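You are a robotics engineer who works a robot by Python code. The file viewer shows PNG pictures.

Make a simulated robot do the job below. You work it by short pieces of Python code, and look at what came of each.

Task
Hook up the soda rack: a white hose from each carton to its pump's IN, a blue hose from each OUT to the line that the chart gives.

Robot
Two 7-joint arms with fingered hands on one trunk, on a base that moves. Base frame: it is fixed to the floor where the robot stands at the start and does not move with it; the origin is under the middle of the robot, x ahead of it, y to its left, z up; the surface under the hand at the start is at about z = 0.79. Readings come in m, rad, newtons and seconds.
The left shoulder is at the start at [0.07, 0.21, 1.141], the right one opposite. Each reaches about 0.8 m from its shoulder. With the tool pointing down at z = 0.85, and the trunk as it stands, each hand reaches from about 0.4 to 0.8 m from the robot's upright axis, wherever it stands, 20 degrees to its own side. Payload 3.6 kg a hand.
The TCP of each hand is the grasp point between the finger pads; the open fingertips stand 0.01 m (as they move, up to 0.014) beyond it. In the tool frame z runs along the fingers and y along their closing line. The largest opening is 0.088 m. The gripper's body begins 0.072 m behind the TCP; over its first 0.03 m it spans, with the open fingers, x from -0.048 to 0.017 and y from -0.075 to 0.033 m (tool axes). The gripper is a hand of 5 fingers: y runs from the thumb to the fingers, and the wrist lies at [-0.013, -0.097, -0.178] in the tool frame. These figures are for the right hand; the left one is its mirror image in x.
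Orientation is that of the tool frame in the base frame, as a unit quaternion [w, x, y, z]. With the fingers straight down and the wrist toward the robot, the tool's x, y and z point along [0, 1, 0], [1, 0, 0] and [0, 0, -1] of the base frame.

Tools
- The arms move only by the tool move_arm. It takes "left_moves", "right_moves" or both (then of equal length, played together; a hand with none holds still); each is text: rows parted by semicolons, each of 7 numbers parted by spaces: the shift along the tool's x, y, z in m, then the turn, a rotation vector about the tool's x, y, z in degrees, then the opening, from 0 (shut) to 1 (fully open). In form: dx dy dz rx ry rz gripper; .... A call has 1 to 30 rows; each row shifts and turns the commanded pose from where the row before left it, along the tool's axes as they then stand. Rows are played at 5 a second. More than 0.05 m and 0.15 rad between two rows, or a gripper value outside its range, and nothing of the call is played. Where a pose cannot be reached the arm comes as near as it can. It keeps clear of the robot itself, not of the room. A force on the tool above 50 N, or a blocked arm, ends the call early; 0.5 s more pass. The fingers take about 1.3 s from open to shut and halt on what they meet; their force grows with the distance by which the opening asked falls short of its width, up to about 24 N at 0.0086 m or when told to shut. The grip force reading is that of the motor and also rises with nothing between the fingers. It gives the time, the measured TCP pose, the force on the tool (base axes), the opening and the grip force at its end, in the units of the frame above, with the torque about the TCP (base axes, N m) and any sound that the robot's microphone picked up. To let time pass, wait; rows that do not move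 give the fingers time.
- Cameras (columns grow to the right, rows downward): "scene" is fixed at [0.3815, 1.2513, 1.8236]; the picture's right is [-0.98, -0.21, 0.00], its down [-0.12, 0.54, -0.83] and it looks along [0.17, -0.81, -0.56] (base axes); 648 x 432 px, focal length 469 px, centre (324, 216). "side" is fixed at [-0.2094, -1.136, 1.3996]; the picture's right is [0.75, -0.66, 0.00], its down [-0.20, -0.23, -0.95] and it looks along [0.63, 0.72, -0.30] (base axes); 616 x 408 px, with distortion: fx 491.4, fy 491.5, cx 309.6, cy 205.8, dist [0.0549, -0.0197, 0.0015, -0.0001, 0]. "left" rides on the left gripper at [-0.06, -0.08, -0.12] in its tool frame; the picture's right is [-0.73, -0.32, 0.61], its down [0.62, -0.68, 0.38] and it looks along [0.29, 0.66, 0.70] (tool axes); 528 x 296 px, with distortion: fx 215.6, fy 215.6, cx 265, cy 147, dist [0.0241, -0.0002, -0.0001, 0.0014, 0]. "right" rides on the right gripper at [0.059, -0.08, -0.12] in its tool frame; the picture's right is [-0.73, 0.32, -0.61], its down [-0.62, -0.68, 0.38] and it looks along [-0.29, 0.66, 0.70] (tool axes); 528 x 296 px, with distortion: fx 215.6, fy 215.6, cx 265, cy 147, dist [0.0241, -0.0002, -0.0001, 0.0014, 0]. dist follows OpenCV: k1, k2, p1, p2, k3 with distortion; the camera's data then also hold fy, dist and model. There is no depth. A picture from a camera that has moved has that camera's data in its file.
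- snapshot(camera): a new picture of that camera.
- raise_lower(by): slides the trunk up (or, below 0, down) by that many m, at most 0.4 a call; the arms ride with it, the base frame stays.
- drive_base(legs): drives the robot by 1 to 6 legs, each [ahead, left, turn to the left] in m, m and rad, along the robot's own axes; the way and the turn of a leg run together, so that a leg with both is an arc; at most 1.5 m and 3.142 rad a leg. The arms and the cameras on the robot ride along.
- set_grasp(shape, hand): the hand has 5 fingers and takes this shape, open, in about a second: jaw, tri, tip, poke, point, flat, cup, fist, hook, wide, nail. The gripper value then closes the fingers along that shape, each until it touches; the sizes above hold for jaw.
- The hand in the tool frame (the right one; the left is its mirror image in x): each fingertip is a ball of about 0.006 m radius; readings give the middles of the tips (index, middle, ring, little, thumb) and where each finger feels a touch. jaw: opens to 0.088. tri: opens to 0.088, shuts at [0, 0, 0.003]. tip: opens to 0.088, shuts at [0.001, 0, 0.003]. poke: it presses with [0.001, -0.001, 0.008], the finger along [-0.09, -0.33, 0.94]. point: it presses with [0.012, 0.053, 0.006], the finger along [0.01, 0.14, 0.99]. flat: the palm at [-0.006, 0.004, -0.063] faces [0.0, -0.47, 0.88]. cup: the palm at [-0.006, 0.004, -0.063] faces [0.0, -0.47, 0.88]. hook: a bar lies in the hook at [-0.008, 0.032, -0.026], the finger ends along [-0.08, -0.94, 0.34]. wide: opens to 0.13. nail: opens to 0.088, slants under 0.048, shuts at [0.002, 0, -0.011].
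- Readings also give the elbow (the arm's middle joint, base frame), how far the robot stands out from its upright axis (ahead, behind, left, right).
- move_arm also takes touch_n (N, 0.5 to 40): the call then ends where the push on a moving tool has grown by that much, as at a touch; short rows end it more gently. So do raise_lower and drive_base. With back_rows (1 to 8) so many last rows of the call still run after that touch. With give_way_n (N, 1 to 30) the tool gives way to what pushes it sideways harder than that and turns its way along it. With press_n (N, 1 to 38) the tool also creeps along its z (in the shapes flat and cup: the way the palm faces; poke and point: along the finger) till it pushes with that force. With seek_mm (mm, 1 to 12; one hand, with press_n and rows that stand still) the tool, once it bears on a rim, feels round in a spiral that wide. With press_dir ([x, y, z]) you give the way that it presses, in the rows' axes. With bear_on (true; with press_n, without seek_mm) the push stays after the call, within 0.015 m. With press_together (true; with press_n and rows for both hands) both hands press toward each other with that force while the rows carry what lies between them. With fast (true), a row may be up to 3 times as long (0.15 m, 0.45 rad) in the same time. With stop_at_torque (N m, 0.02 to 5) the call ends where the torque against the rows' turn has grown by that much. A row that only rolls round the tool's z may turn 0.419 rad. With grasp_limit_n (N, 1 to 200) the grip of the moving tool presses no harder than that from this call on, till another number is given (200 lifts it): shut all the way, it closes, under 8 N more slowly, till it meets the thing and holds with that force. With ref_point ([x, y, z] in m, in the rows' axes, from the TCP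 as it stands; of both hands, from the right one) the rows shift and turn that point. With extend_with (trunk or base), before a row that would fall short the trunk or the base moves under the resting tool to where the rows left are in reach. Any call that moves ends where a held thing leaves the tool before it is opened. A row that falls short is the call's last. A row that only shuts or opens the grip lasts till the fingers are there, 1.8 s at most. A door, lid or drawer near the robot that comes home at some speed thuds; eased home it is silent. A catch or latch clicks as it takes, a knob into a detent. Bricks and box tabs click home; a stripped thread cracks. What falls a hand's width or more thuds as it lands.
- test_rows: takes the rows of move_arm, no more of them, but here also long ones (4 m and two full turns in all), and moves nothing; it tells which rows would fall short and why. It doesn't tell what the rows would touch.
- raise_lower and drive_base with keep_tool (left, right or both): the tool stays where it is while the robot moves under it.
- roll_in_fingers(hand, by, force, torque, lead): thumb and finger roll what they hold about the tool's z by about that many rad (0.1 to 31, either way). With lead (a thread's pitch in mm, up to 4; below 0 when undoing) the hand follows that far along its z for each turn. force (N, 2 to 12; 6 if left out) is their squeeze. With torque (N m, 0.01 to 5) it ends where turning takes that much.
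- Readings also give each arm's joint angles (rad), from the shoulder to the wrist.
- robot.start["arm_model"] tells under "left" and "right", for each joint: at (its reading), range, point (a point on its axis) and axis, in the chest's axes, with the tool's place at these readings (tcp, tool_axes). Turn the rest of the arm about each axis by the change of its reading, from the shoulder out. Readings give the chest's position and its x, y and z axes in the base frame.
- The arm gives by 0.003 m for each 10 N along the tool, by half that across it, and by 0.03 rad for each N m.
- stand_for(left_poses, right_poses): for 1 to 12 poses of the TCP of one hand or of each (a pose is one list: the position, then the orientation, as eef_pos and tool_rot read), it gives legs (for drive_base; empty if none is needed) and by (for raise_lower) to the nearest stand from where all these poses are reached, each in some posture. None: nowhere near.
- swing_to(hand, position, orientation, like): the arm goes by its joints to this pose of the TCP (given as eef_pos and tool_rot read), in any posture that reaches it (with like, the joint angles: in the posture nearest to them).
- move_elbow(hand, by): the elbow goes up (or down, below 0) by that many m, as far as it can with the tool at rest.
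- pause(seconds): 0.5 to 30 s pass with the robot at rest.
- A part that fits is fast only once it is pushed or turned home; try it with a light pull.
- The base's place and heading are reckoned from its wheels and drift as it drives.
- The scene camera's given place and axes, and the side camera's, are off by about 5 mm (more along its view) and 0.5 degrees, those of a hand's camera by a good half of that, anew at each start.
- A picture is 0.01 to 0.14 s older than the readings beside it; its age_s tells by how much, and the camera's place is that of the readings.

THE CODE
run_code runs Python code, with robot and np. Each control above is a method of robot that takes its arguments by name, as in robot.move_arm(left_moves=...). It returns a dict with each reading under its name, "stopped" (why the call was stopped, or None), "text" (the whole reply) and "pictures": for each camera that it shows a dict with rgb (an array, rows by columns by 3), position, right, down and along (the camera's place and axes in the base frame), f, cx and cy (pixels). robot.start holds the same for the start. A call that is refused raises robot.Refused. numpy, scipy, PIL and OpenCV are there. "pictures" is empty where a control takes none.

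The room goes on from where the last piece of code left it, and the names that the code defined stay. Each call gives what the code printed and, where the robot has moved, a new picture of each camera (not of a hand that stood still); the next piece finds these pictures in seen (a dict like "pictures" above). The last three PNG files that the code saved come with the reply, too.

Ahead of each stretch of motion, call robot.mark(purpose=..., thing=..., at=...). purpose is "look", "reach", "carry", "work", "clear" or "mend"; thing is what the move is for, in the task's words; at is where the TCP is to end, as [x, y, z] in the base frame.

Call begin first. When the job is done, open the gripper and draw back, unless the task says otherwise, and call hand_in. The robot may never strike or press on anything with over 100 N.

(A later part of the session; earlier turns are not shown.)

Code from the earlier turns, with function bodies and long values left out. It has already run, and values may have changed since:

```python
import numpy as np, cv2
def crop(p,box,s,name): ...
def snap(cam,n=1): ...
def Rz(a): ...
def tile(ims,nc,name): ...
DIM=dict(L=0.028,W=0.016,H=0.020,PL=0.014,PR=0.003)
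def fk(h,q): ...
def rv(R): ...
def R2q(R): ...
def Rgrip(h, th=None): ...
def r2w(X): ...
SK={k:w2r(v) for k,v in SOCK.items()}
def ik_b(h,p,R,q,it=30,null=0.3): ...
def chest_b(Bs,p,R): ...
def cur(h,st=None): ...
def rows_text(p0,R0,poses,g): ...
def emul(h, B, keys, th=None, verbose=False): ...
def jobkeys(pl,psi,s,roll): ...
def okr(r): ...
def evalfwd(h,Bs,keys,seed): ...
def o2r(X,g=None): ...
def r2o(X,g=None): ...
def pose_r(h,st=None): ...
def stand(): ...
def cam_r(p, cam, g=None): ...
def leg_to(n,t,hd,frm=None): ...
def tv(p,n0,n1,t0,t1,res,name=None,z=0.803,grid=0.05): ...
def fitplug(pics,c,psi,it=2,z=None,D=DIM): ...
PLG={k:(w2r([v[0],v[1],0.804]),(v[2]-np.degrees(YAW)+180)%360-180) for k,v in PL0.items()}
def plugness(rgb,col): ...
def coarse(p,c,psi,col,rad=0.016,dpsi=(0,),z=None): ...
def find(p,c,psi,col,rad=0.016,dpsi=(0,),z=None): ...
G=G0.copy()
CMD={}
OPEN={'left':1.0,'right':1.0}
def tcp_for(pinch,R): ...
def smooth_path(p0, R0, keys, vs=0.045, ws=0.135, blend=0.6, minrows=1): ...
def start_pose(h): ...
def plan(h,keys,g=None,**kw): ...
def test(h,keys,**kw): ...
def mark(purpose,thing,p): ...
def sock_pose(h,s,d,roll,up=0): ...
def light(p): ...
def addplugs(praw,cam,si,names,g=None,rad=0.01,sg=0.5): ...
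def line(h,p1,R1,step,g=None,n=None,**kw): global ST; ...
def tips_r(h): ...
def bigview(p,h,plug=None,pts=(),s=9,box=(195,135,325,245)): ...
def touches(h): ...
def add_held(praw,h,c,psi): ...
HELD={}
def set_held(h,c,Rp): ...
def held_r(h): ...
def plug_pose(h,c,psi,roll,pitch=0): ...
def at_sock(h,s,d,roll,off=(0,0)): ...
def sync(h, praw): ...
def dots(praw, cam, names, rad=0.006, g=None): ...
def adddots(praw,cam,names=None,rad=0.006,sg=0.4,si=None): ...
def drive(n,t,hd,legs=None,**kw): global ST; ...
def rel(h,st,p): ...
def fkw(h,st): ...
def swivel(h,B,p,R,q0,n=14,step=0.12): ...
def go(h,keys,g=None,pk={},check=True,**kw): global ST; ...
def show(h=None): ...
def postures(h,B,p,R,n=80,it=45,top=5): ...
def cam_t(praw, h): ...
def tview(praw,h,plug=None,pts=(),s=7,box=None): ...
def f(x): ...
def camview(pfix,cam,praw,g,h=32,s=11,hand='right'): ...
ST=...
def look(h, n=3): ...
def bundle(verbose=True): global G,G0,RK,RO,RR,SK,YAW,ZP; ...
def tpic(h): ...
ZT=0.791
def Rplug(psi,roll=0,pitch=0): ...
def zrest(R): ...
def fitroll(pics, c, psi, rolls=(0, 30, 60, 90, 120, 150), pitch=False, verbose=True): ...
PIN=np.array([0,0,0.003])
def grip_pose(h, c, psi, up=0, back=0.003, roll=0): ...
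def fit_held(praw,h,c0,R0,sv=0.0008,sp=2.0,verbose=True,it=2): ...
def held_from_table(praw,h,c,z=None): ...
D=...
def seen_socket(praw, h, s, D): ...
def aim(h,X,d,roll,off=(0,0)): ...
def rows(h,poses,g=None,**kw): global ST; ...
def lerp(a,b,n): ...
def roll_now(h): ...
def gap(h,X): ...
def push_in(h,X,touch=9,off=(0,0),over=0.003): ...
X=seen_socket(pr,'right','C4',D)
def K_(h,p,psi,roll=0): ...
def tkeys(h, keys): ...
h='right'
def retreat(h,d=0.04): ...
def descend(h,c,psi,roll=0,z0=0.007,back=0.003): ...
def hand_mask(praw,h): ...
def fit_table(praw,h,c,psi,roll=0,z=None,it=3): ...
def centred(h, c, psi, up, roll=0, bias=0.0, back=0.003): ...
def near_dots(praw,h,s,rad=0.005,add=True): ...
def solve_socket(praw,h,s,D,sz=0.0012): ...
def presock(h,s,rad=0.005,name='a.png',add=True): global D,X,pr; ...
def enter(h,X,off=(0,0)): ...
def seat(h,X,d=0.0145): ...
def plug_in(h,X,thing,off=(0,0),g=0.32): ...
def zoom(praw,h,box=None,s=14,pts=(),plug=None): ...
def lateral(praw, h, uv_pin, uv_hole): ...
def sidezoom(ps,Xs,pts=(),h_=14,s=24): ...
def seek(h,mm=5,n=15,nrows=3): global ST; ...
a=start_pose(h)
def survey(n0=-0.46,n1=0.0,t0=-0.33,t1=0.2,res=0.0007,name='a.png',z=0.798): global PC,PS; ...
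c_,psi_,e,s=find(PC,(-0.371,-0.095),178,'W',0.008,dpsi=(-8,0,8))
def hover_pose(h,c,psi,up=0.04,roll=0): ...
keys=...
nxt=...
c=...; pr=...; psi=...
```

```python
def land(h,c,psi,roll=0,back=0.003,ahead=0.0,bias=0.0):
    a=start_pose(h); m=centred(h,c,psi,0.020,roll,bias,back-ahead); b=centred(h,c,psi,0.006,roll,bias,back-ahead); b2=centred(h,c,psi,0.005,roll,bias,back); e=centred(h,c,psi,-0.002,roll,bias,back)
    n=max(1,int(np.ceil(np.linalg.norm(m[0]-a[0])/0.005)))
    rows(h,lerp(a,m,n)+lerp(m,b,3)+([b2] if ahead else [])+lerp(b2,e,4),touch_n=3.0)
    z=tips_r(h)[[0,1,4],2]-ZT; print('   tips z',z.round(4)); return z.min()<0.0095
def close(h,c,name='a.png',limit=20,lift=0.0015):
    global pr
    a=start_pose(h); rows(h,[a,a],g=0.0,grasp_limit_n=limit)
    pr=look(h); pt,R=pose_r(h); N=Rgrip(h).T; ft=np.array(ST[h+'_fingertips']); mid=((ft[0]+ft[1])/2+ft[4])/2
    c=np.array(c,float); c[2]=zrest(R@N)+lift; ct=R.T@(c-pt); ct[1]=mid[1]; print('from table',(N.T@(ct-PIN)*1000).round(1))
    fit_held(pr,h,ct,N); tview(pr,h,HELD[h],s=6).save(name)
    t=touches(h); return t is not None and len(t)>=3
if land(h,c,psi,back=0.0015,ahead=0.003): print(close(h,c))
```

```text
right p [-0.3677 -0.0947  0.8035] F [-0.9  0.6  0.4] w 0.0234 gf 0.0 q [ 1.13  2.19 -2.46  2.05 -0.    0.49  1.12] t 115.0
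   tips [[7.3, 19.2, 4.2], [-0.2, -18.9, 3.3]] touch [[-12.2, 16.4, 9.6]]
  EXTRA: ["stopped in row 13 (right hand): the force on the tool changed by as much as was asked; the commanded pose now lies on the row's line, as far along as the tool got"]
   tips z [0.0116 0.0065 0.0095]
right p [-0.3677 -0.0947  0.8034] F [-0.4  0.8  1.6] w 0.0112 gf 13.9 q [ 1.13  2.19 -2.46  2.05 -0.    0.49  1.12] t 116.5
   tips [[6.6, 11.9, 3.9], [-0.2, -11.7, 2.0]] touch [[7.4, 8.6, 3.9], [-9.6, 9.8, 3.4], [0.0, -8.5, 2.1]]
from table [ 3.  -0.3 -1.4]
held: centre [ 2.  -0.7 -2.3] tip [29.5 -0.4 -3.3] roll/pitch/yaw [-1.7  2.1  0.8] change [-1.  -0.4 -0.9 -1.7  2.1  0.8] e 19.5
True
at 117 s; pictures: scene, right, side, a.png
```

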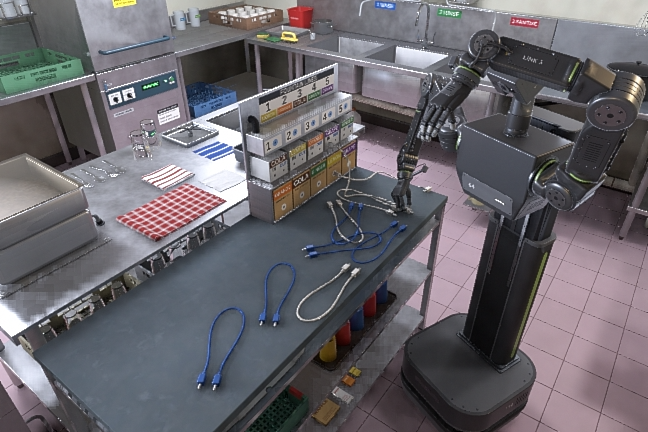

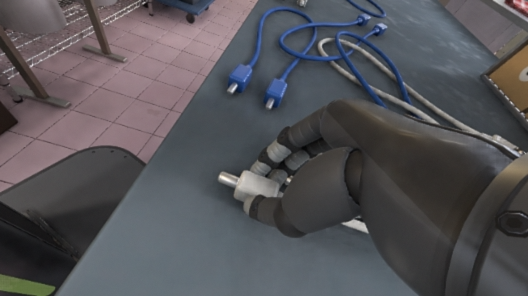

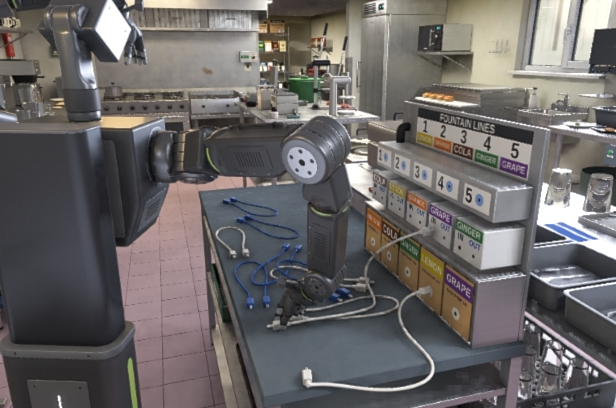

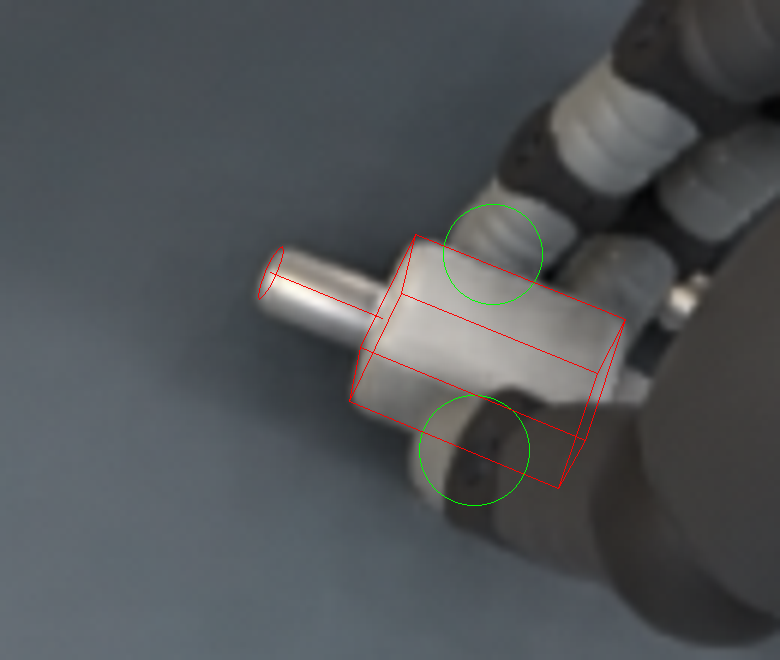

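```python
VZ=-0.0010
def refit(h,vz,praw=None):
    N=Rgrip(h).T; c,R=HELD[h]; l=N.T@(c-PIN); l[2]=vz; fit_held(praw or pr,h,PIN+N@l,N,sv=0.00005,sp=0.1)
def close(h,c,name='a.png',limit=20,flat=True):
    global pr
    a=start_pose(h); rows(h,[a,a],g=0.0,grasp_limit_n=limit)
    pr=look(h); pt,R=pose_r(h); N=Rgrip(h).T; ft=np.array(ST[h+'_fingertips']); mid=((ft[0]+ft[1])/2+ft[4])/2
    c=np.array(c,float); c[2]=zrest(R@N)+0.0015; ct=R.T@(c-pt); ct[1]=mid[1]; l=N.T@(ct-PIN); print('from table',(l*1000).round(1))
    HELD[h]=(ct,N); refit(h,0.3*l[2]+0.7*VZ if flat else l[2]); tview(pr,h,HELD[h],s=5).save(name)
    t=touches(h); return t is not None and len(t)>=3
def presock(h,s,rad=0.005,add=True,side=True):
    global pr,D,X
    pr=look(h,4); D=near_dots(pr,h,s,rad,add); pt,R=pose_r(h); X=solve_socket(pr,h,s,D); c,Rp=held_r(h); gap(h,X)
    ims=[zoom(pr,h,(172,136,262,206) if h=='right' else (268,136,358,206),10,[R.T@(X-pt)],HELD[h])]
    if side:
        off=SK[s]-X; tip=c+off+Rp[:,0]*0.0275; ims.append(sidezoom(snap('side',8),tip,[SK[s],tip,c+off+Rp[:,0]*0.0133],17,20))
    tile(ims,2,'a.png')
refit(h,-0.0011)
c,_=held_r(h); roll=25
keys=[plug_pose(h,c+[0,-0.005,0.06],178,0),plug_pose(h,[-0.33,-0.14,0.92],235,15),plug_pose(h,[-0.24,-0.2,0.92],290,25),plug_pose(h,[-0.125,-0.225,0.87],345,25),at_sock(h,'C5',0.028,roll)]
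print(tkeys(h,keys+[at_sock(h,'C5',-0.006,roll)]))
mark('carry','white hose',at_sock(h,'C5',0,roll)[0])
if go(h,keys,pk=dict(vs=0.04,ws=0.135)): presock(h,'C5')
```

```text
held: centre [ 1.9 -0.1 -1.1] tip [29.4  0.8 -1.2] roll/pitch/yaw [-2.9  0.   1.8] change [-0.1  0.6 -0.  -2.9  0.   1.8] e 20.2
every row is in reach
go 27 rows; off mm [-1.5 -1.5  0.7] deg [0.47 0.23 0.33]
right p [-0.0459 -0.2274  0.8416] F [ 0.4 -0.4 -1. ] w 0.0105 gf 14.8 q [-0.08  1.98 -1.58  1.58 -2.35 -0.03  0.69] t 122.5
   tips [[5.9, 10.5, 3.4], [-1.1, -11.1, 2.1]] touch [[7.3, 8.3, 3.2], [-8.5, 9.2, 2.9], [-0.3, -9.1, 1.5]]
{'C5': ([1.1, 2.0], 0.5)}
socket - model mm [0.5 1.1 0. ] res [ 0. -0.]
body front - socket mm [-29.3  -1.4  -0. ] axis [ 1.     0.003 -0.003]
at 124 s; pictures: scene, right, side, a.png
```

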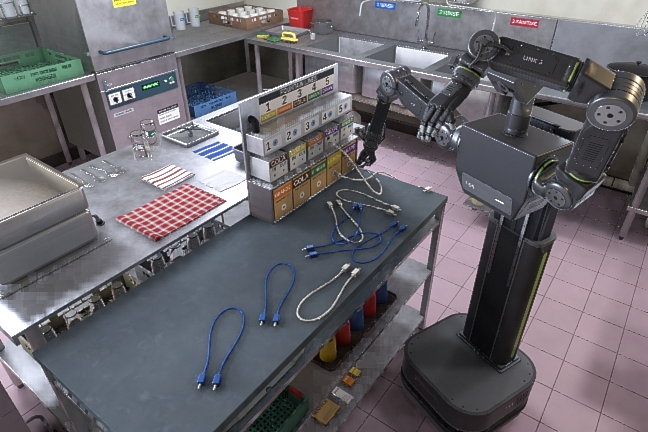

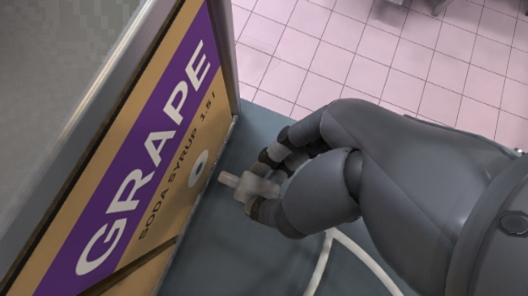

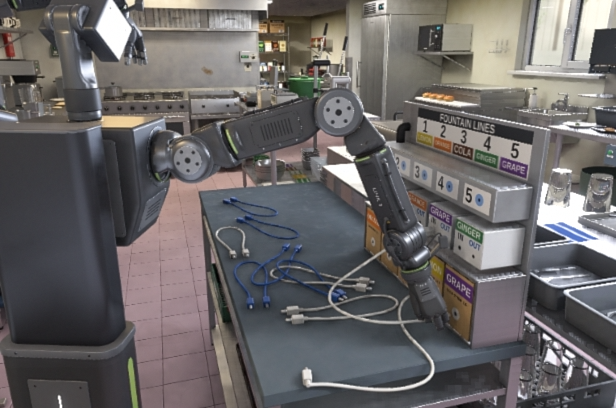

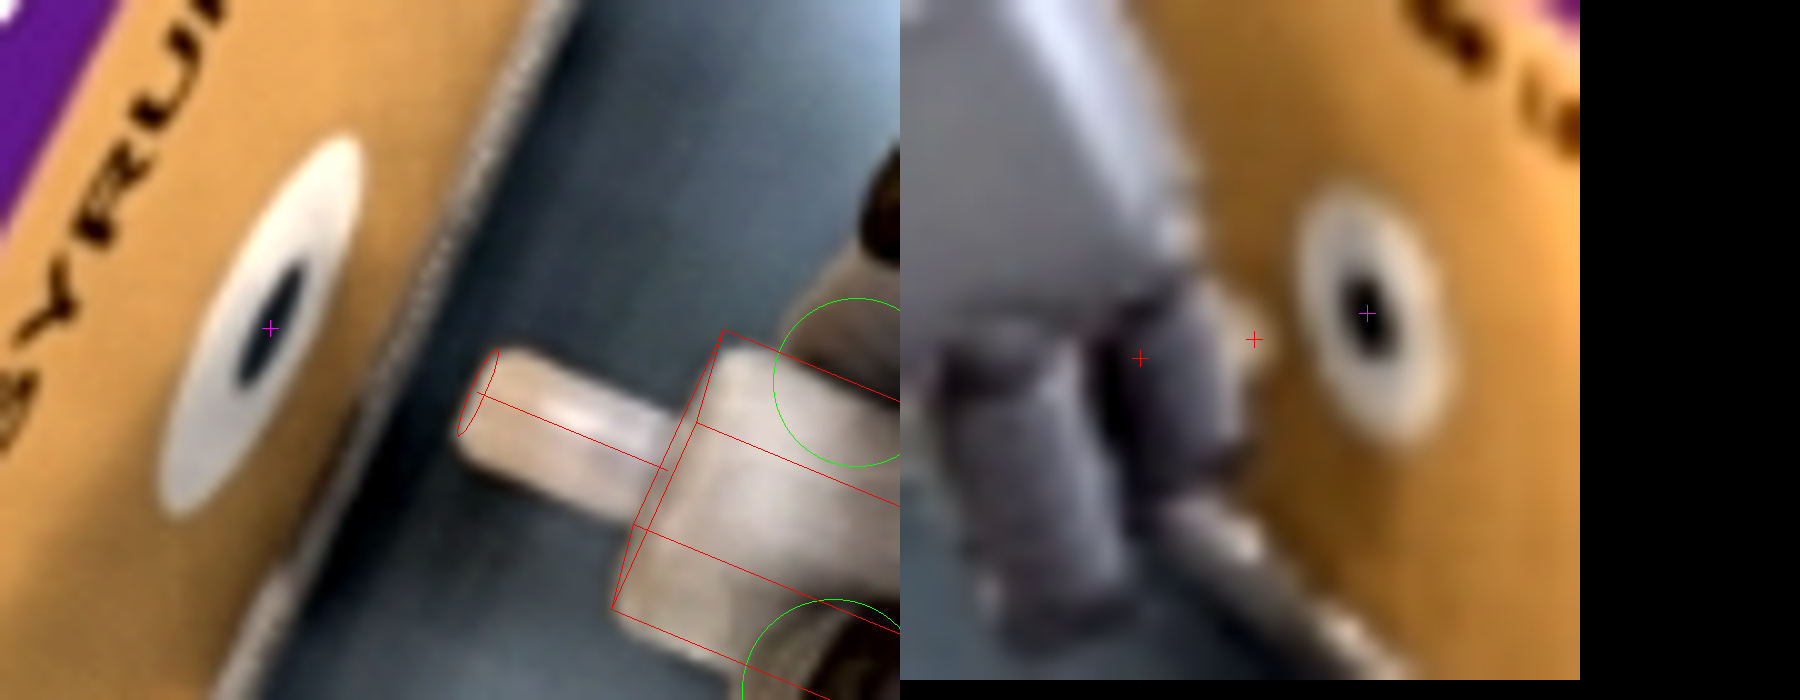

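```python
DIM['PR']=0.0038
plug_in(h,X,'white hose',off=(-0.0003,0),g=0.30)
```

```text
right p [-0.0255 -0.2244  0.8383] F [-4.6 -1.6 -0.1] w 0.0111 gf 20.0 q [-0.28  1.95 -1.44  1.49 -2.33 -0.09  0.74] t 126.2
   tips [[5.9, 10.5, 3.4], [-1.1, -11.1, 2.1]] touch [[6.4, 8.1, 2.0], [-7.5, 8.3, 3.0], [-0.4, -9.8, 1.4]]
body front - socket mm [-9.6  0.5 -2.5] axis [1.    0.    0.006]
right p [-0.0182 -0.2263  0.8412] F [-8.7 -1.5  1.3] w 0.011 gf 20.0 q [-0.39  1.94 -1.38  1.45 -2.33 -0.14  0.79] t 128.4
   tips [[5.9, 10.5, 3.4], [-4.1, -12.9, 2.4]] touch [[6.5, 7.8, 3.2], [-9.4, 9.2, 1.9], [-3.8, -8.0, 2.2]]
body front - socket mm [-2.3 -1.4  0.3] axis [ 1.    -0.001  0.001]
NO SNAP
at 128 s; pictures: scene, right, side
```

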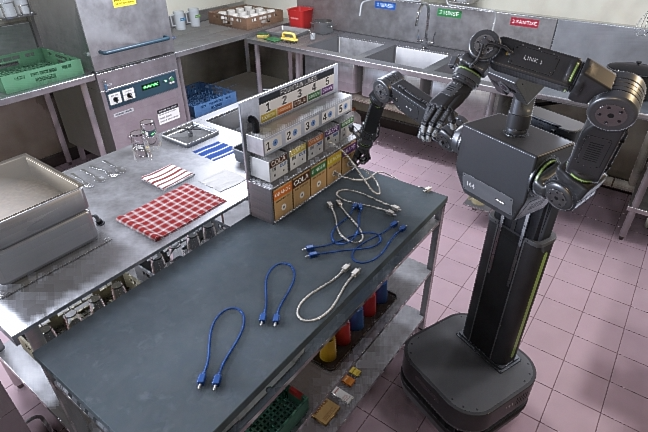

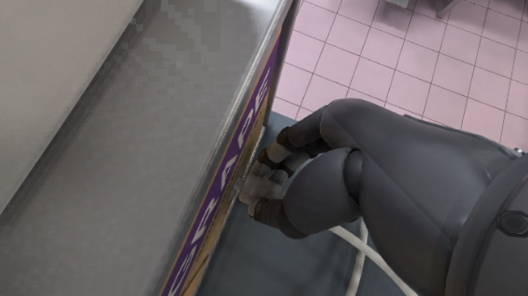

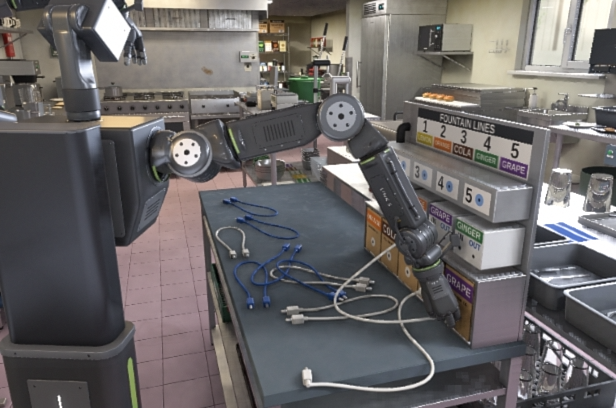

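```python
pr=look(h,4); pt,R=pose_r(h); gap(h,X); tile([zoom(pr,h,(215,150,295,220),10,[R.T@(X-pt)],HELD[h]),zoom(pr,h,(215,150,295,220),10)],2,'a.png'); print(ST['right_fingertips'],ST['right_wrist_torque'])
```

```text
body front - socket mm [-0.8 -0.9  0. ] axis [ 1.    -0.001  0.001]
[[0.0059, 0.0105, 0.0034], [-0.0083, 0.0117, 0.002], [-0.0208, -0.0038, -0.055], [-0.031, -0.0051, -0.0587], [-0.0041, -0.0129, 0.0024]] [0.03, 0.05, -0.02]
at 128 s; pictures: a.png
```

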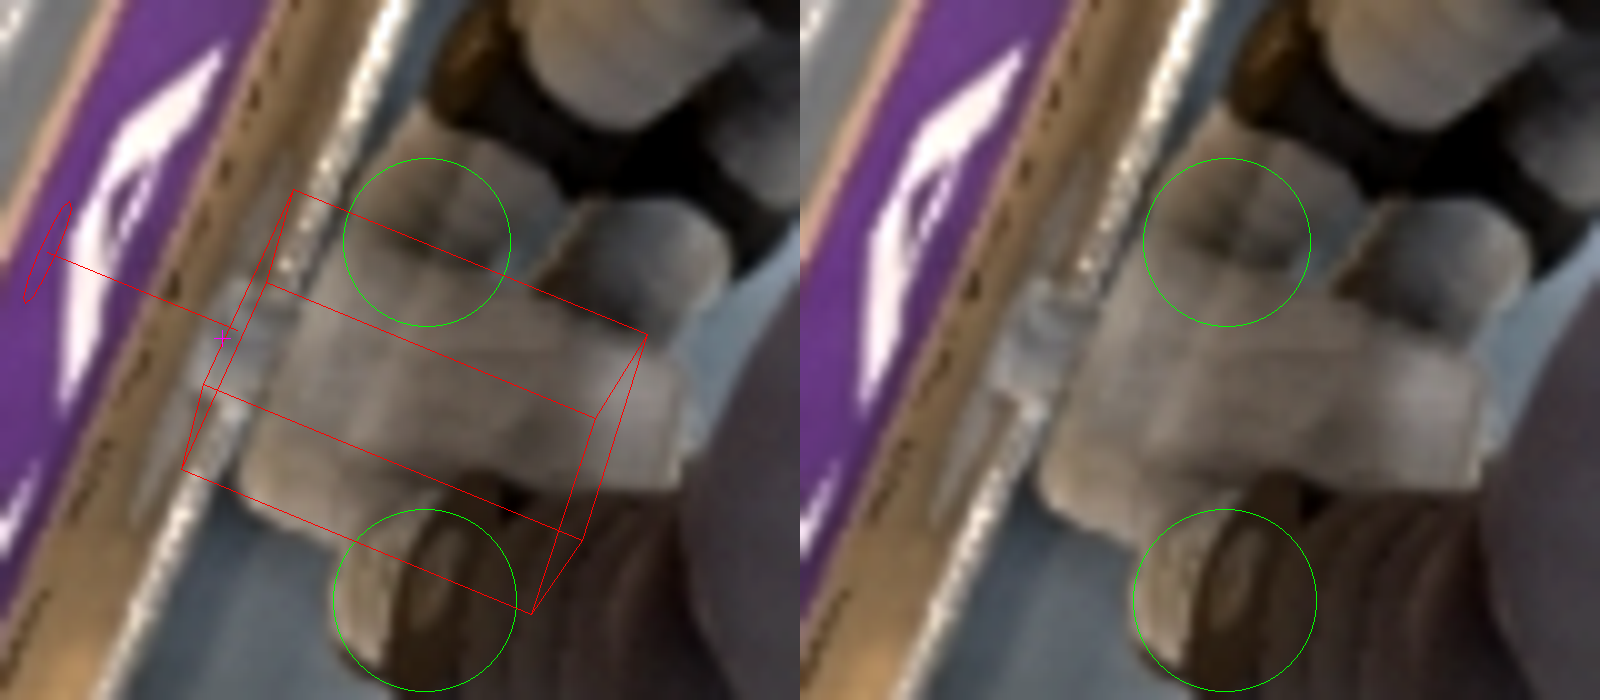

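```python
a=start_pose(h); mark('work','white hose',a[0]+[0.007,0,0]); e=(a[0]+[0.0125,0,0],a[1])
rows(h,lerp(a,e,6)+[e],g=0.0,grasp_limit_n=200,touch_n=20); gap(h,X)
pr=look(h,4); pt,R=pose_r(h); zoom(pr,h,(215,150,295,220),9,[R.T@(X-pt)]).save('a.png')
```

```text
right p [-0.0123 -0.2262  0.8413] F [-22.4  -1.4   0.6] w 0.0109 gf 23.9 q [-0.5   1.93 -1.32  1.4  -2.35 -0.2   0.85] t 130.4
   tips [[6.2, 10.4, 2.8], [-3.2, -12.3, 1.1]] touch [[8.2, 9.7, 6.9], [-7.8, 8.5, 2.0], [-2.7, -9.3, 1.7]]
  EXTRA: ['heard: snap']
body front - socket mm [ 3.6 -1.3  0.3] axis [ 1.    -0.003 -0.006]
at 130 s; pictures: scene, right, left, side, a.png
```

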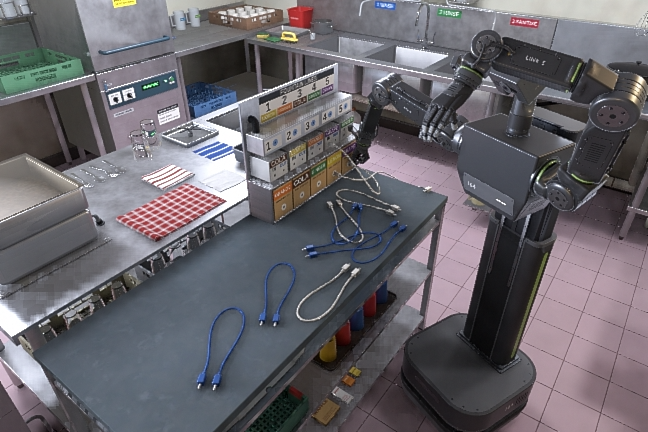

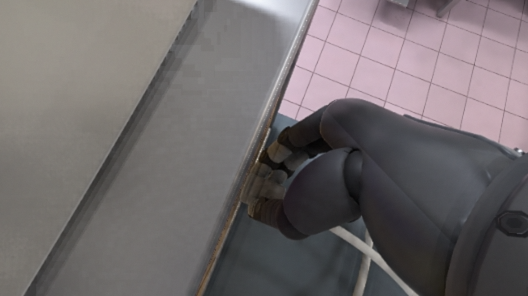

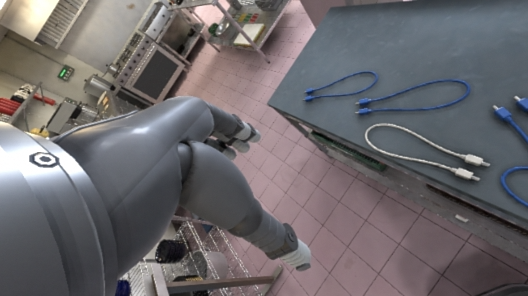

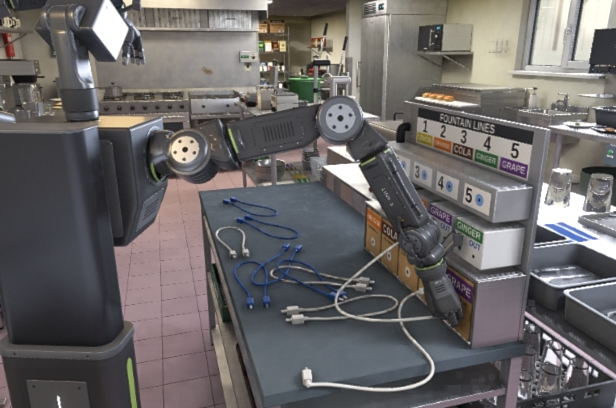

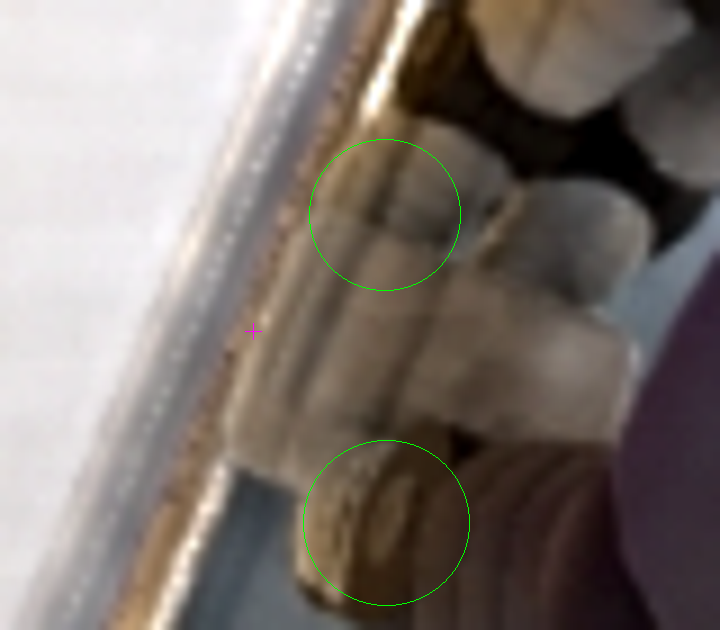

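```python
def letgo(h,thing,back=0.008,g=0.30):
    a=start_pose(h); b=(a[0]-[back,0,0],a[1]); mark('clear',thing,retreat(h)[0]); rows(h,[b,b],g=[OPEN[h],g] if back>0.003 else g)
letgo(h,'white hose',0.010)
survey()
for k in('W1a','W1b'):
    c,psi,e,s=find(PS,*PLG[k],'W',0.006,dpsi=(-8,0,8)); print(k,c,(c-PLG[k][0]).round(4),round(psi,1),s)
```

```text
right p [-0.0125 -0.2227  0.8403] F [-3.   0.1  0.2] w 0.0298 gf 0.0 q [-0.42  1.94 -1.35  1.43 -2.33 -0.15  0.8 ] t 132.2
   tips [[6.9, 21.1, 3.0], [0.2, -20.4, 1.4]] touch [[11.0, 22.9, 8.4]]
W1a [-0.3247 -0.0392  0.7982] [-0.0002 -0.0006  0.    ] 169.9 0.5596251
W1b [-0.3236 -0.0809  0.7982] [ 0.0063 -0.0025  0.    ] 170.4 0.77091604
at 132 s; pictures: scene, right, left, side, a.png
```

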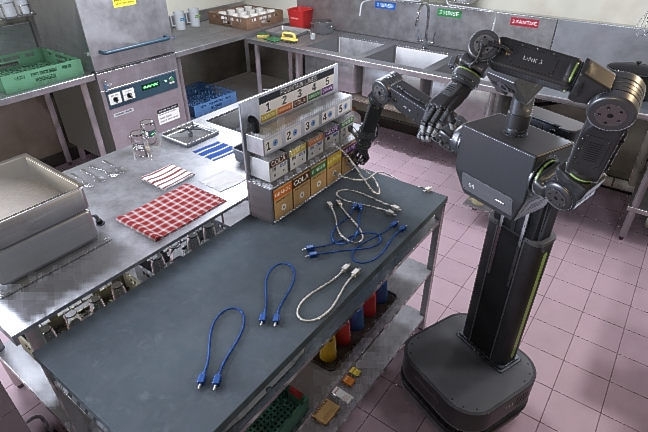

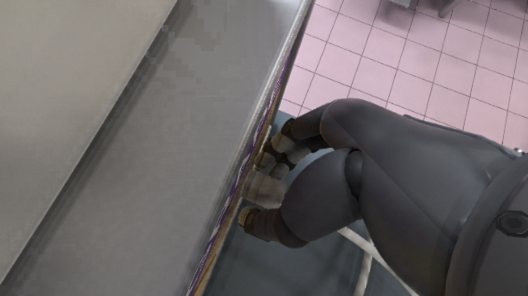

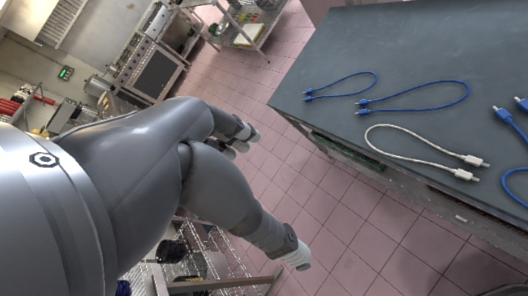

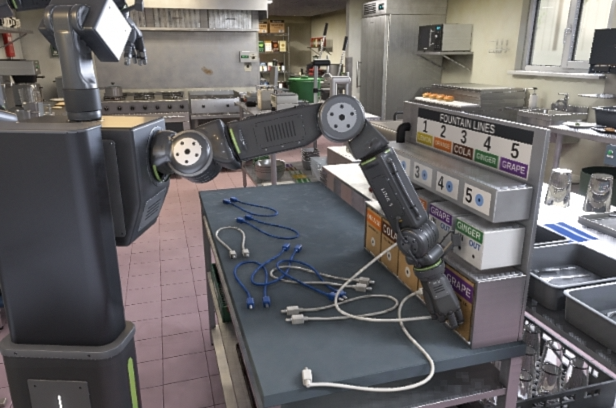

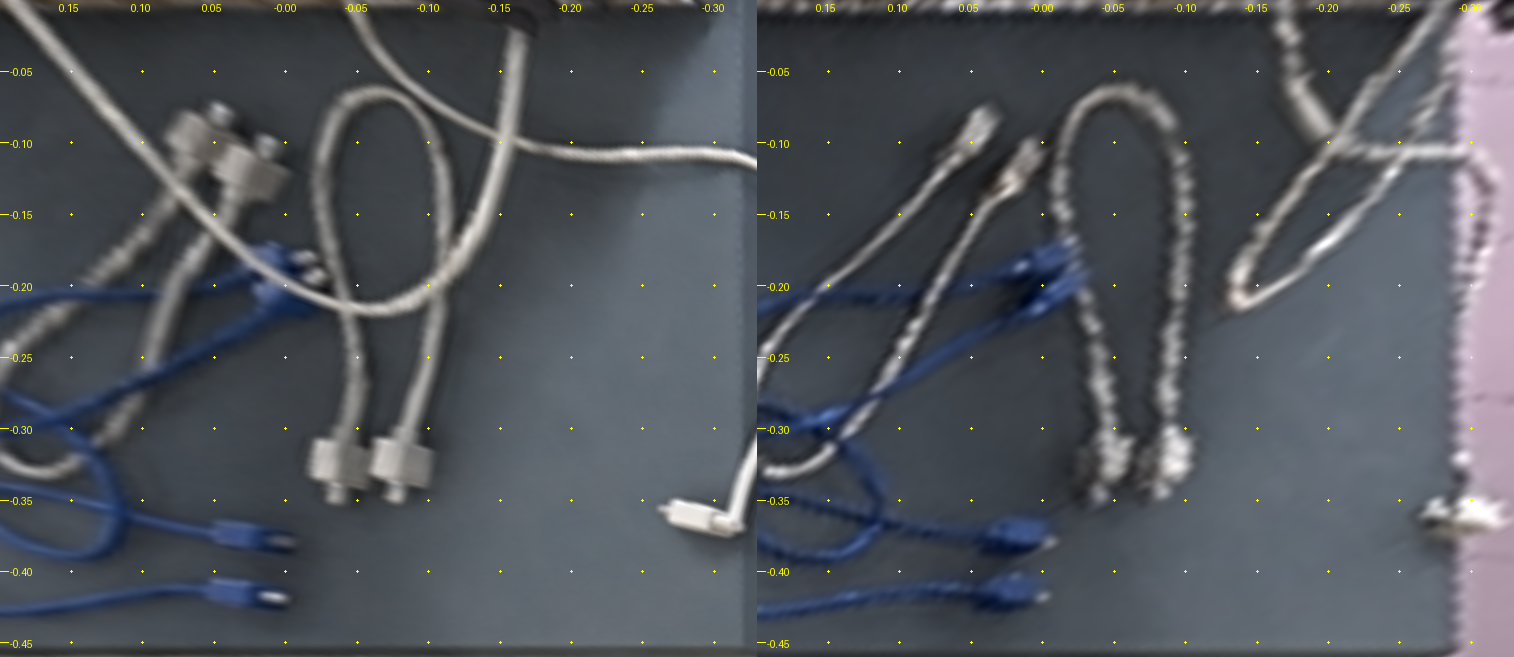

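```python
PLG['W1b']=(c,psi); psi=170.4
keys=[retreat(h,0.045),K_(h,[-0.12,-0.25,0.96],325,25),K_(h,[-0.27,-0.19,0.97],255,20),hover_pose(h,c,psi,0.10),hover_pose(h,c,psi,0.035)]
for roll in(10,):
    nxt=[grip_pose(h,c,psi,0),grip_pose(h,c,psi,0.08),K_(h,[-0.34,-0.07,0.97],230,15),K_(h,[-0.25,0.0,0.98],290,25),K_(h,[-0.12,0.01,0.90],345,15),sock_pose(h,'C3',0.03,roll),sock_pose(h,'C3',-0.009,roll)]
    print(tkeys(h,keys+nxt))
mark('reach','white hose',grip_pose(h,c,psi)[0])
if go(h,keys,g=0.285,pk=dict(vs=0.04)):
    pr=look(h); c,psi=fit_table(pr,h,c,psi); pt,R=pose_r(h)
    tview(pr,h,(R.T@(c-pt),R.T@Rplug(psi)),s=5).save('a.png'); print(c,psi,ST['right_fingertips'])
```

```text
row 3, 4, 5, 6, 7, 8, 9, 10, 11, 12 (row 3: joint 2, 5 at its end (1 is at the shoulder); short by 0.071 m and 0.524 rad; another posture of the arm r
NOT MOVED: right hand would fall short: row 12, 13, 14, 23, 24, 25, 26, 27, 28 (row 12: joint 2, 5 at its end (1 is at the shoulder); short by 0.01 m and 0.07 rad; another posture of the arm reaches the last pose; with extend_with the robot looks for a place from which the rows are in reach)
at 132 s; pictures: scene, side
```

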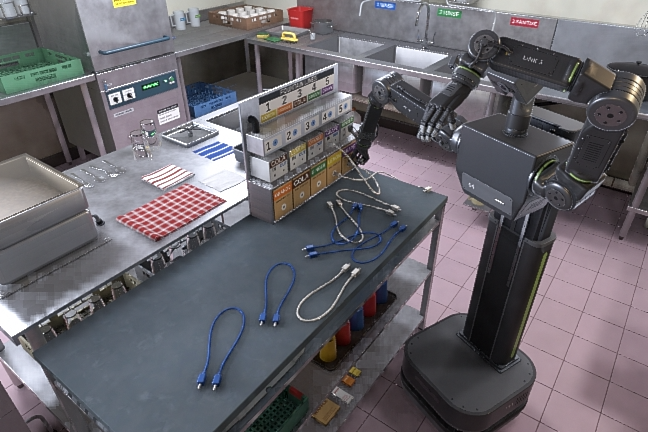

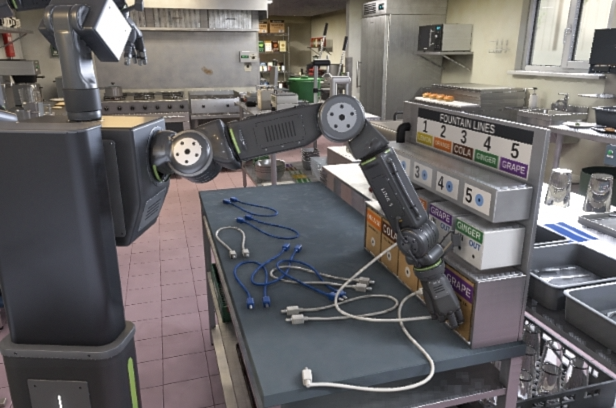

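```python
def first_ok(h,variants,after=[],pk={}):
    for name,keys in variants:
        p0,R0=start_pose(h); poses=smooth_path(p0,R0,keys,**pk); k=int(np.ceil(len(poses)/(30-len(after)))); poses=poses[::-1][::k][::-1]
        t=tkeys(h,poses+after)
        if 'every row' in t and 'every row' in test(h,keys,**pk): print('ok:',name); return keys
        print('  no',name,t[:70])
    return None
roll=10
nxt=[grip_pose(h,c,psi,0),grip_pose(h,c,psi,0.08),K_(h,[-0.34,-0.07,0.97],230,15),K_(h,[-0.25,0.0,0.98],290,25),K_(h,[-0.12,0.01,0.90],345,15),sock_pose(h,'C3',0.03,roll),sock_pose(h,'C3',-0.009,roll)]
var=[((r1,r2,z),[retreat(h,0.045),K_(h,[-0.12,-0.24,z],335,r1),K_(h,[-0.27,-0.19,z],260,r2),hover_pose(h,c,psi,0.09),hover_pose(h,c,psi,0.035)]) for z in(0.95,0.92) for r1,r2 in((10,15),(0,10),(10,25),(-10,0))]
keys=first_ok(h,var,nxt,dict(vs=0.04))
if keys:
    mark('reach','white hose',grip_pose(h,c,psi)[0])
    if go(h,keys,g=0.285,pk=dict(vs=0.04)):
        pr=look(h); c,psi=fit_table(pr,h,c,psi); pt,R=pose_r(h)
        tview(pr,h,(R.T@(c-pt),R.T@Rplug(psi)),s=5).save('a.png'); print(c,psi,ST['right_fingertips'])
```

```text
no (10, 15, 0.95) row 7, 11, 12, 13, 14, 15, 16, 17, 18, 19, 20, 21, 22 (row 7: joint 2,
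  no (0, 10, 0.95) row 5, 6, 7, 11, 12, 13, 14, 15, 16, 17, 18, 19, 20, 21, 22 (row 5: jo
  no (10, 25, 0.95) row 6, 7, 8, 12, 13, 14, 15, 16, 17, 18, 19, 20, 21, 22 (row 6: joint 
  no (-10, 0, 0.95) row 4, 5, 6, 7, 8, 9, 12, 13, 14, 15, 16, 17, 18, 19, 20, 21, 22, 23 (
  no (10, 15, 0.92) row 11, 12, 13, 14, 15, 16, 17, 18, 19, 20, 21, 22 (row 11: joint 1, 7
  no (0, 10, 0.92) row 11, 12, 13, 14, 15, 16, 17, 18, 19, 20, 21, 22 (row 11: joint 1, 7
  no (10, 25, 0.92) row 12, 13, 14, 15, 16, 17, 18, 19, 20, 21, 22 (row 12: joint 1, 7 at 
  no (-10, 0, 0.92) row 4, 5, 6, 7, 8, 12, 13, 14, 15, 16, 17, 18, 19, 20, 21, 22, 23 (row
at 132 s; pictures: scene, side
```

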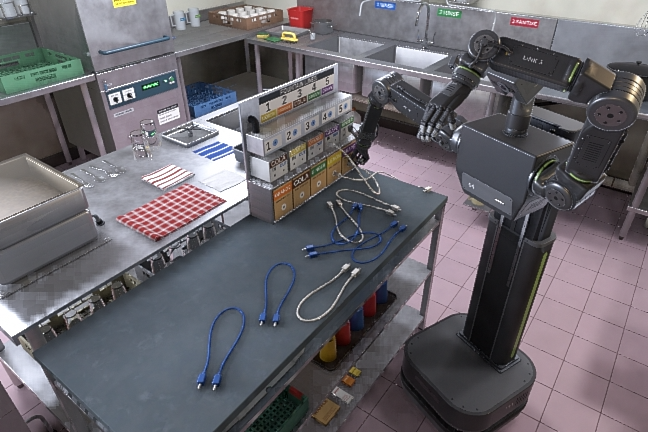

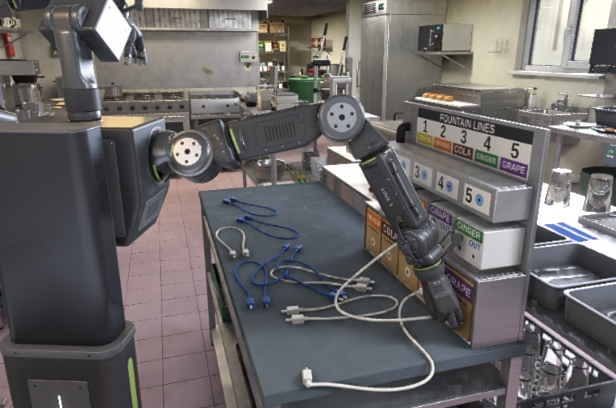

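```python
def fk_r(h,q,B=None):
    B=stand() if B is None else B; x,R,pts,_=fk(h,np.array(q)); Rb=Rz(B[2]); o=np.array([B[0],B[1],B[3]]); return o+Rb@x,Rb@R,o+pts@Rb.T
def ikq(h,pose,q0,null=0.0,B=None):
    B=stand() if B is None else B; pc,Rc_=chest_b(np.array([B]),*pose); q,m,_=ik_b(h,pc,Rc_,np.array([q0],float),it=25,null=null); return q[0],m[0]
def desc(h,R):
    Rp=R@Rgrip(h); return round(np.degrees(np.arctan2(Rp[1,0],Rp[0,0]))),round(np.degrees(-np.arcsin(Rp[2,0]))),round(np.degrees(np.arctan2(Rp[2,1],Rp[2,2])))
def joint_keys(h,A,qa,Bp,qb,n=8,verbose=False):
    out=[];ea=A[0]-fk_r(h,qa)[0];eb=Bp[0]-fk_r(h,qb)[0]
    for k in range(1,n):
        u=k/n; p,R,pts=fk_r(h,qa+(qb-qa)*u); out.append((p+ea*(1-u)+eb*u,R))
        if verbose: print('   ',out[-1][0].round(3),desc(h,R),'wrist',pts[5].round(2))
    return out+[Bp]
A=K_(h,[-0.075,-0.245,0.93],355,25); qa,m=ikq(h,A,ST['right_joint angles']); print(qa,m)
Bp=hover_pose(h,c,psi,0.10)
for q0 in([0.5,2.0,-1.9,2.0,0.4,0.75,0.9],[-0.1,1.9,-1.5,2.0,0.6,1.0,0.7]):
    qb,m=ikq(h,Bp,q0); print(qb,m); jk=joint_keys(h,A,qa,Bp,qb,verbose=True)
    keys=first_ok(h,[('joint',[retreat(h,0.04),A]+jk+[hover_pose(h,c,psi,0.035)])],nxt,dict(vs=0.04))
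    if keys: break
```

```text
[-0.1522  2.2589 -1.624   1.814  -2.2423 -0.0706  0.63  ] 0.3067664656385456
[ 0.4491  2.2608 -2.0147  2.0612  0.4267  0.8244  0.8604] 0.3048277545482656
    [-0.082 -0.277  0.937] (-28, -6, 30) wrist [-0.17 -0.22  1.11]
    [-0.109 -0.306  0.934] (-51, -7, 35) wrist [-0.18 -0.23  1.11]
    [-0.153 -0.324  0.923] (-75, -4, 38) wrist [-0.2  -0.23  1.1 ]
    [-0.207 -0.322  0.908] (-99, 0, 36) wrist [-0.21 -0.23  1.09]
    [-0.261 -0.295  0.893] (-122, 5, 31) wrist [-0.22 -0.24  1.08]
    [-0.304 -0.247  0.885] (-145, 7, 22) wrist [-0.23 -0.24  1.07]
    [-0.327 -0.186  0.887] (-168, 5, 11) wrist [-0.25 -0.24  1.07]
ok: joint
at 132 s; pictures: scene, side
```

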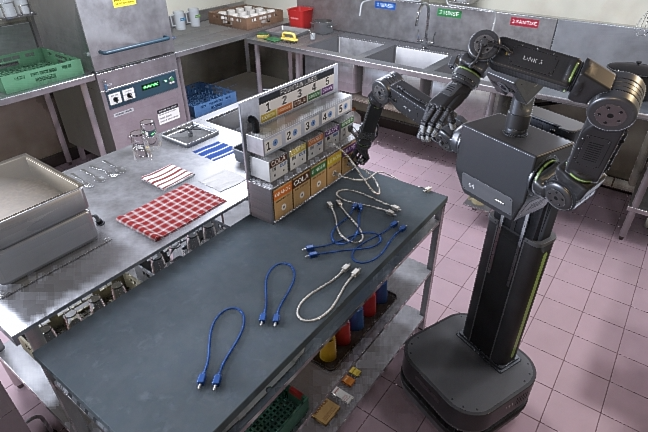

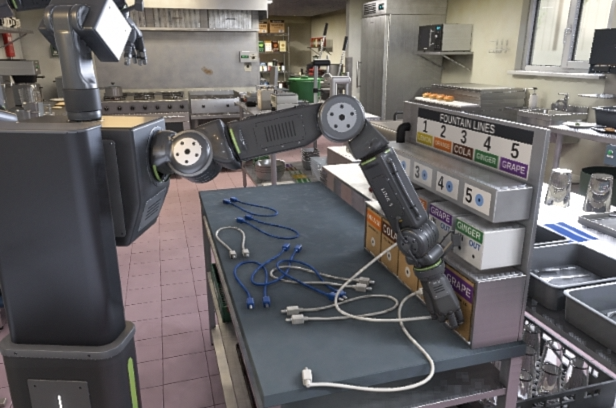

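```python
def hover_look(h,c,psi,roll=0):
    global pr
    pr=look(h); c,psi=fit_table(pr,h,c,psi,roll); pt,R=pose_r(h)
    tview(pr,h,(R.T@(c-pt),R.T@Rplug(psi,roll)),s=5).save('a.png'); print(c,round(psi,1),(np.array(ST[h+'_fingertips'])[[0,1,4],1]*1000).round(1)); return c,psi
mark('reach','white hose',grip_pose(h,c,psi)[0])
if go(h,keys,g=0.285,pk=dict(vs=0.04)): c,psi=hover_look(h,c,psi)
```

```text
go 31 rows; off mm [  12.4 -115.1   47.3] deg [-15.08  -8.8   29.58]
right p [-0.3094 -0.2112  0.8832] F [-0.2 -0.9  0.6] w 0.026 gf 0.1 q [-1.14  2.2  -1.32  2.   -1.99 -1.2   3.02] t 137.8
  EXTRA: ['right hand out of reach, approached as far as the arm can: row 25 (row 25: joint 1, 7 at its end (1 is at the shoulder); short by 0.016 m and 0.105 rad)']
at 138 s; pictures: scene, right, side
```

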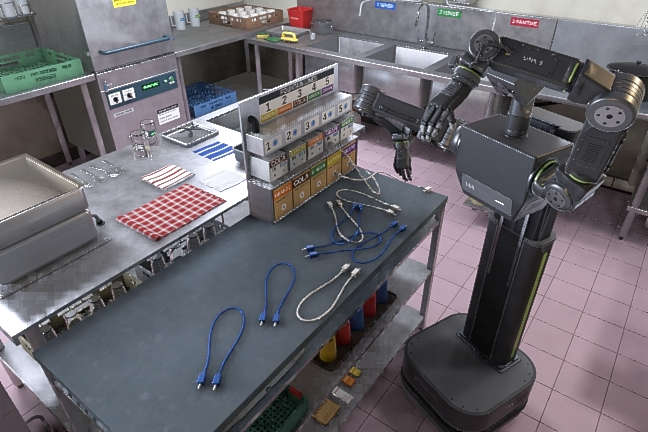

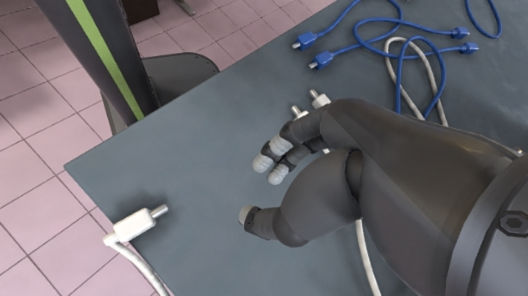

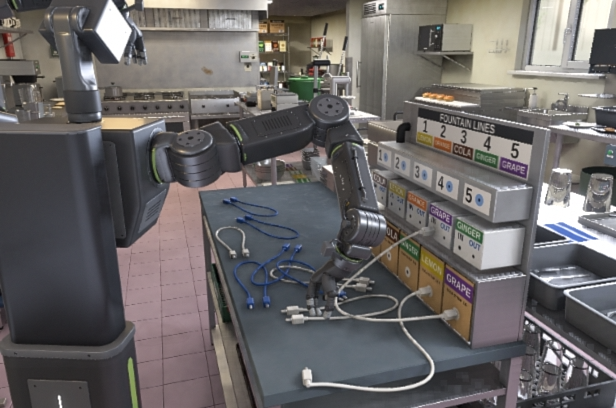

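```python
HANDPTS=np.array([[0,0,0.01],[0,0.03,0],[0,-0.03,0.005],[-0.045,0.02,-0.03],[0.06,-0.085,-0.13],[-0.048,0.03,-0.08],[0.017,0.033,-0.075]])
def swing_check(h,q1,q0=None,verbose=True):
    q0=np.array(ST[h+'_joint angles']) if q0 is None else q0; zmin=9;nmax=-9;path=[]
    for u in np.linspace(0,1,11):
        p,R,pts=fk_r(h,q0+(q1-q0)*u); P_=p+(HANDPTS*[1 if h=='right' else -1,1,1])@R.T; zmin=min(zmin,P_[:,2].min(),pts[5,2]-0.055); nmax=max(nmax,P_[:,0].max(),pts[5,0]+0.055); path.append(p.round(2).tolist())
    if verbose: print('swing: lowest',round(zmin,3),'nearest rack',round(nmax,3),path[::2])
    return zmin,nmax
def swing(h,pose,q):
    global ST
    ST=robot.swing_to(hand=h,position=[float(v) for v in r2o(pose[0])],orientation=[float(v) for v in R2q(Rz(G[2])@pose[1])],like=[float(v) for v in q])
    CMD[h]=(r2o(pose[0]),Rz(G[2])@pose[1]); p,R=pose_r(h); print('swing off mm',((p-pose[0])*1000).round(1),np.degrees(rv(R@pose[1].T)).round(1)); show(h)
    if ST['stopped'] or np.linalg.norm(p-pose[0])>0.004: CMD.pop(h)
Bp=hover_pose(h,c,psi,0.09)
for q0 in([0.5,2.0,-1.9,2.0,0.4,0.75,0.9],[-0.3,2.0,-1.4,2.0,0.8,1.0,0.6]):
    qb,m=ikq(h,Bp,q0); print(qb,m); zmin,nmax=swing_check(h,qb)
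```

```text
[ 0.4599  2.2362 -2.0163  2.0565  0.4386  0.8042  0.8535] 0.3294037897568449
swing: lowest 0.86 nearest rack -0.143 [[-0.31, -0.21, 0.88], [-0.2, -0.25, 0.88], [-0.18, -0.31, 0.91], [-0.24, -0.33, 0.91], [-0.31, -0.26, 0.88], [-0.33, -0.12, 0.89]]
[-0.2918  2.1096 -1.677   2.0565  0.95    1.1013  0.4243] 0.31242773223637377
swing: lowest 0.854 nearest rack -0.17 [[-0.31, -0.21, 0.88], [-0.21, -0.29, 0.88], [-0.22, -0.37, 0.92], [-0.31, -0.36, 0.92], [-0.37, -0.26, 0.9], [-0.33, -0.12, 0.89]]
at 138 s; pictures: none, as the robot has not moved
```

```python
qb,m=ikq(h,Bp,[0.1,2.1,-1.8,2.0,0.7,1.0,0.6]); print(qb,m); swing_check(h,qb)
mark('mend','white hose',Bp[0]); swing(h,Bp,qb)
print(tkeys(h,nxt))
mark('reach','white hose',grip_pose(h,c,psi)[0])
if go(h,[hover_pose(h,c,psi,0.035)],pk=dict(vs=0.025)): c,psi=hover_look(h,c,psi)
```

```text
[ 0.0795  2.1497 -1.8615  2.0565  0.7491  0.9438  0.5859] 0.4159520249202169
swing: lowest 0.857 nearest rack -0.158 [[-0.31, -0.21, 0.88], [-0.2, -0.27, 0.88], [-0.2, -0.34, 0.91], [-0.28, -0.35, 0.91], [-0.35, -0.26, 0.89], [-0.33, -0.12, 0.89]]
swing off mm [ 1.2 -0.2  0.1] [0.1 0.2 0.1]
right p [-0.3245 -0.1191  0.891 ] F [ 0.  -0.1 -0.6] w 0.0259 gf 0.0 q [ 0.07  2.15 -1.86  2.06  0.76  0.95  0.57] t 141.2
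every row is in reach
go 4 rows; off mm [ 0.9  2.  -0. ] deg [0.12 0.2  0.06]
right p [-0.321  -0.0942  0.8359] F [-0.1  0.3  0.2] w 0.0259 gf 0.0 q [ 0.13  1.98 -1.82  1.99  0.83  0.83  0.55] t 142.5
table fit shift mm [ 0.5  0.  -0.2] psi 170.9 e 16.1
[-0.3231 -0.0809  0.798 ] 170.9 [ 19.3  17.9 -19.1]
at 142 s; pictures: scene, right, side, a.png
```

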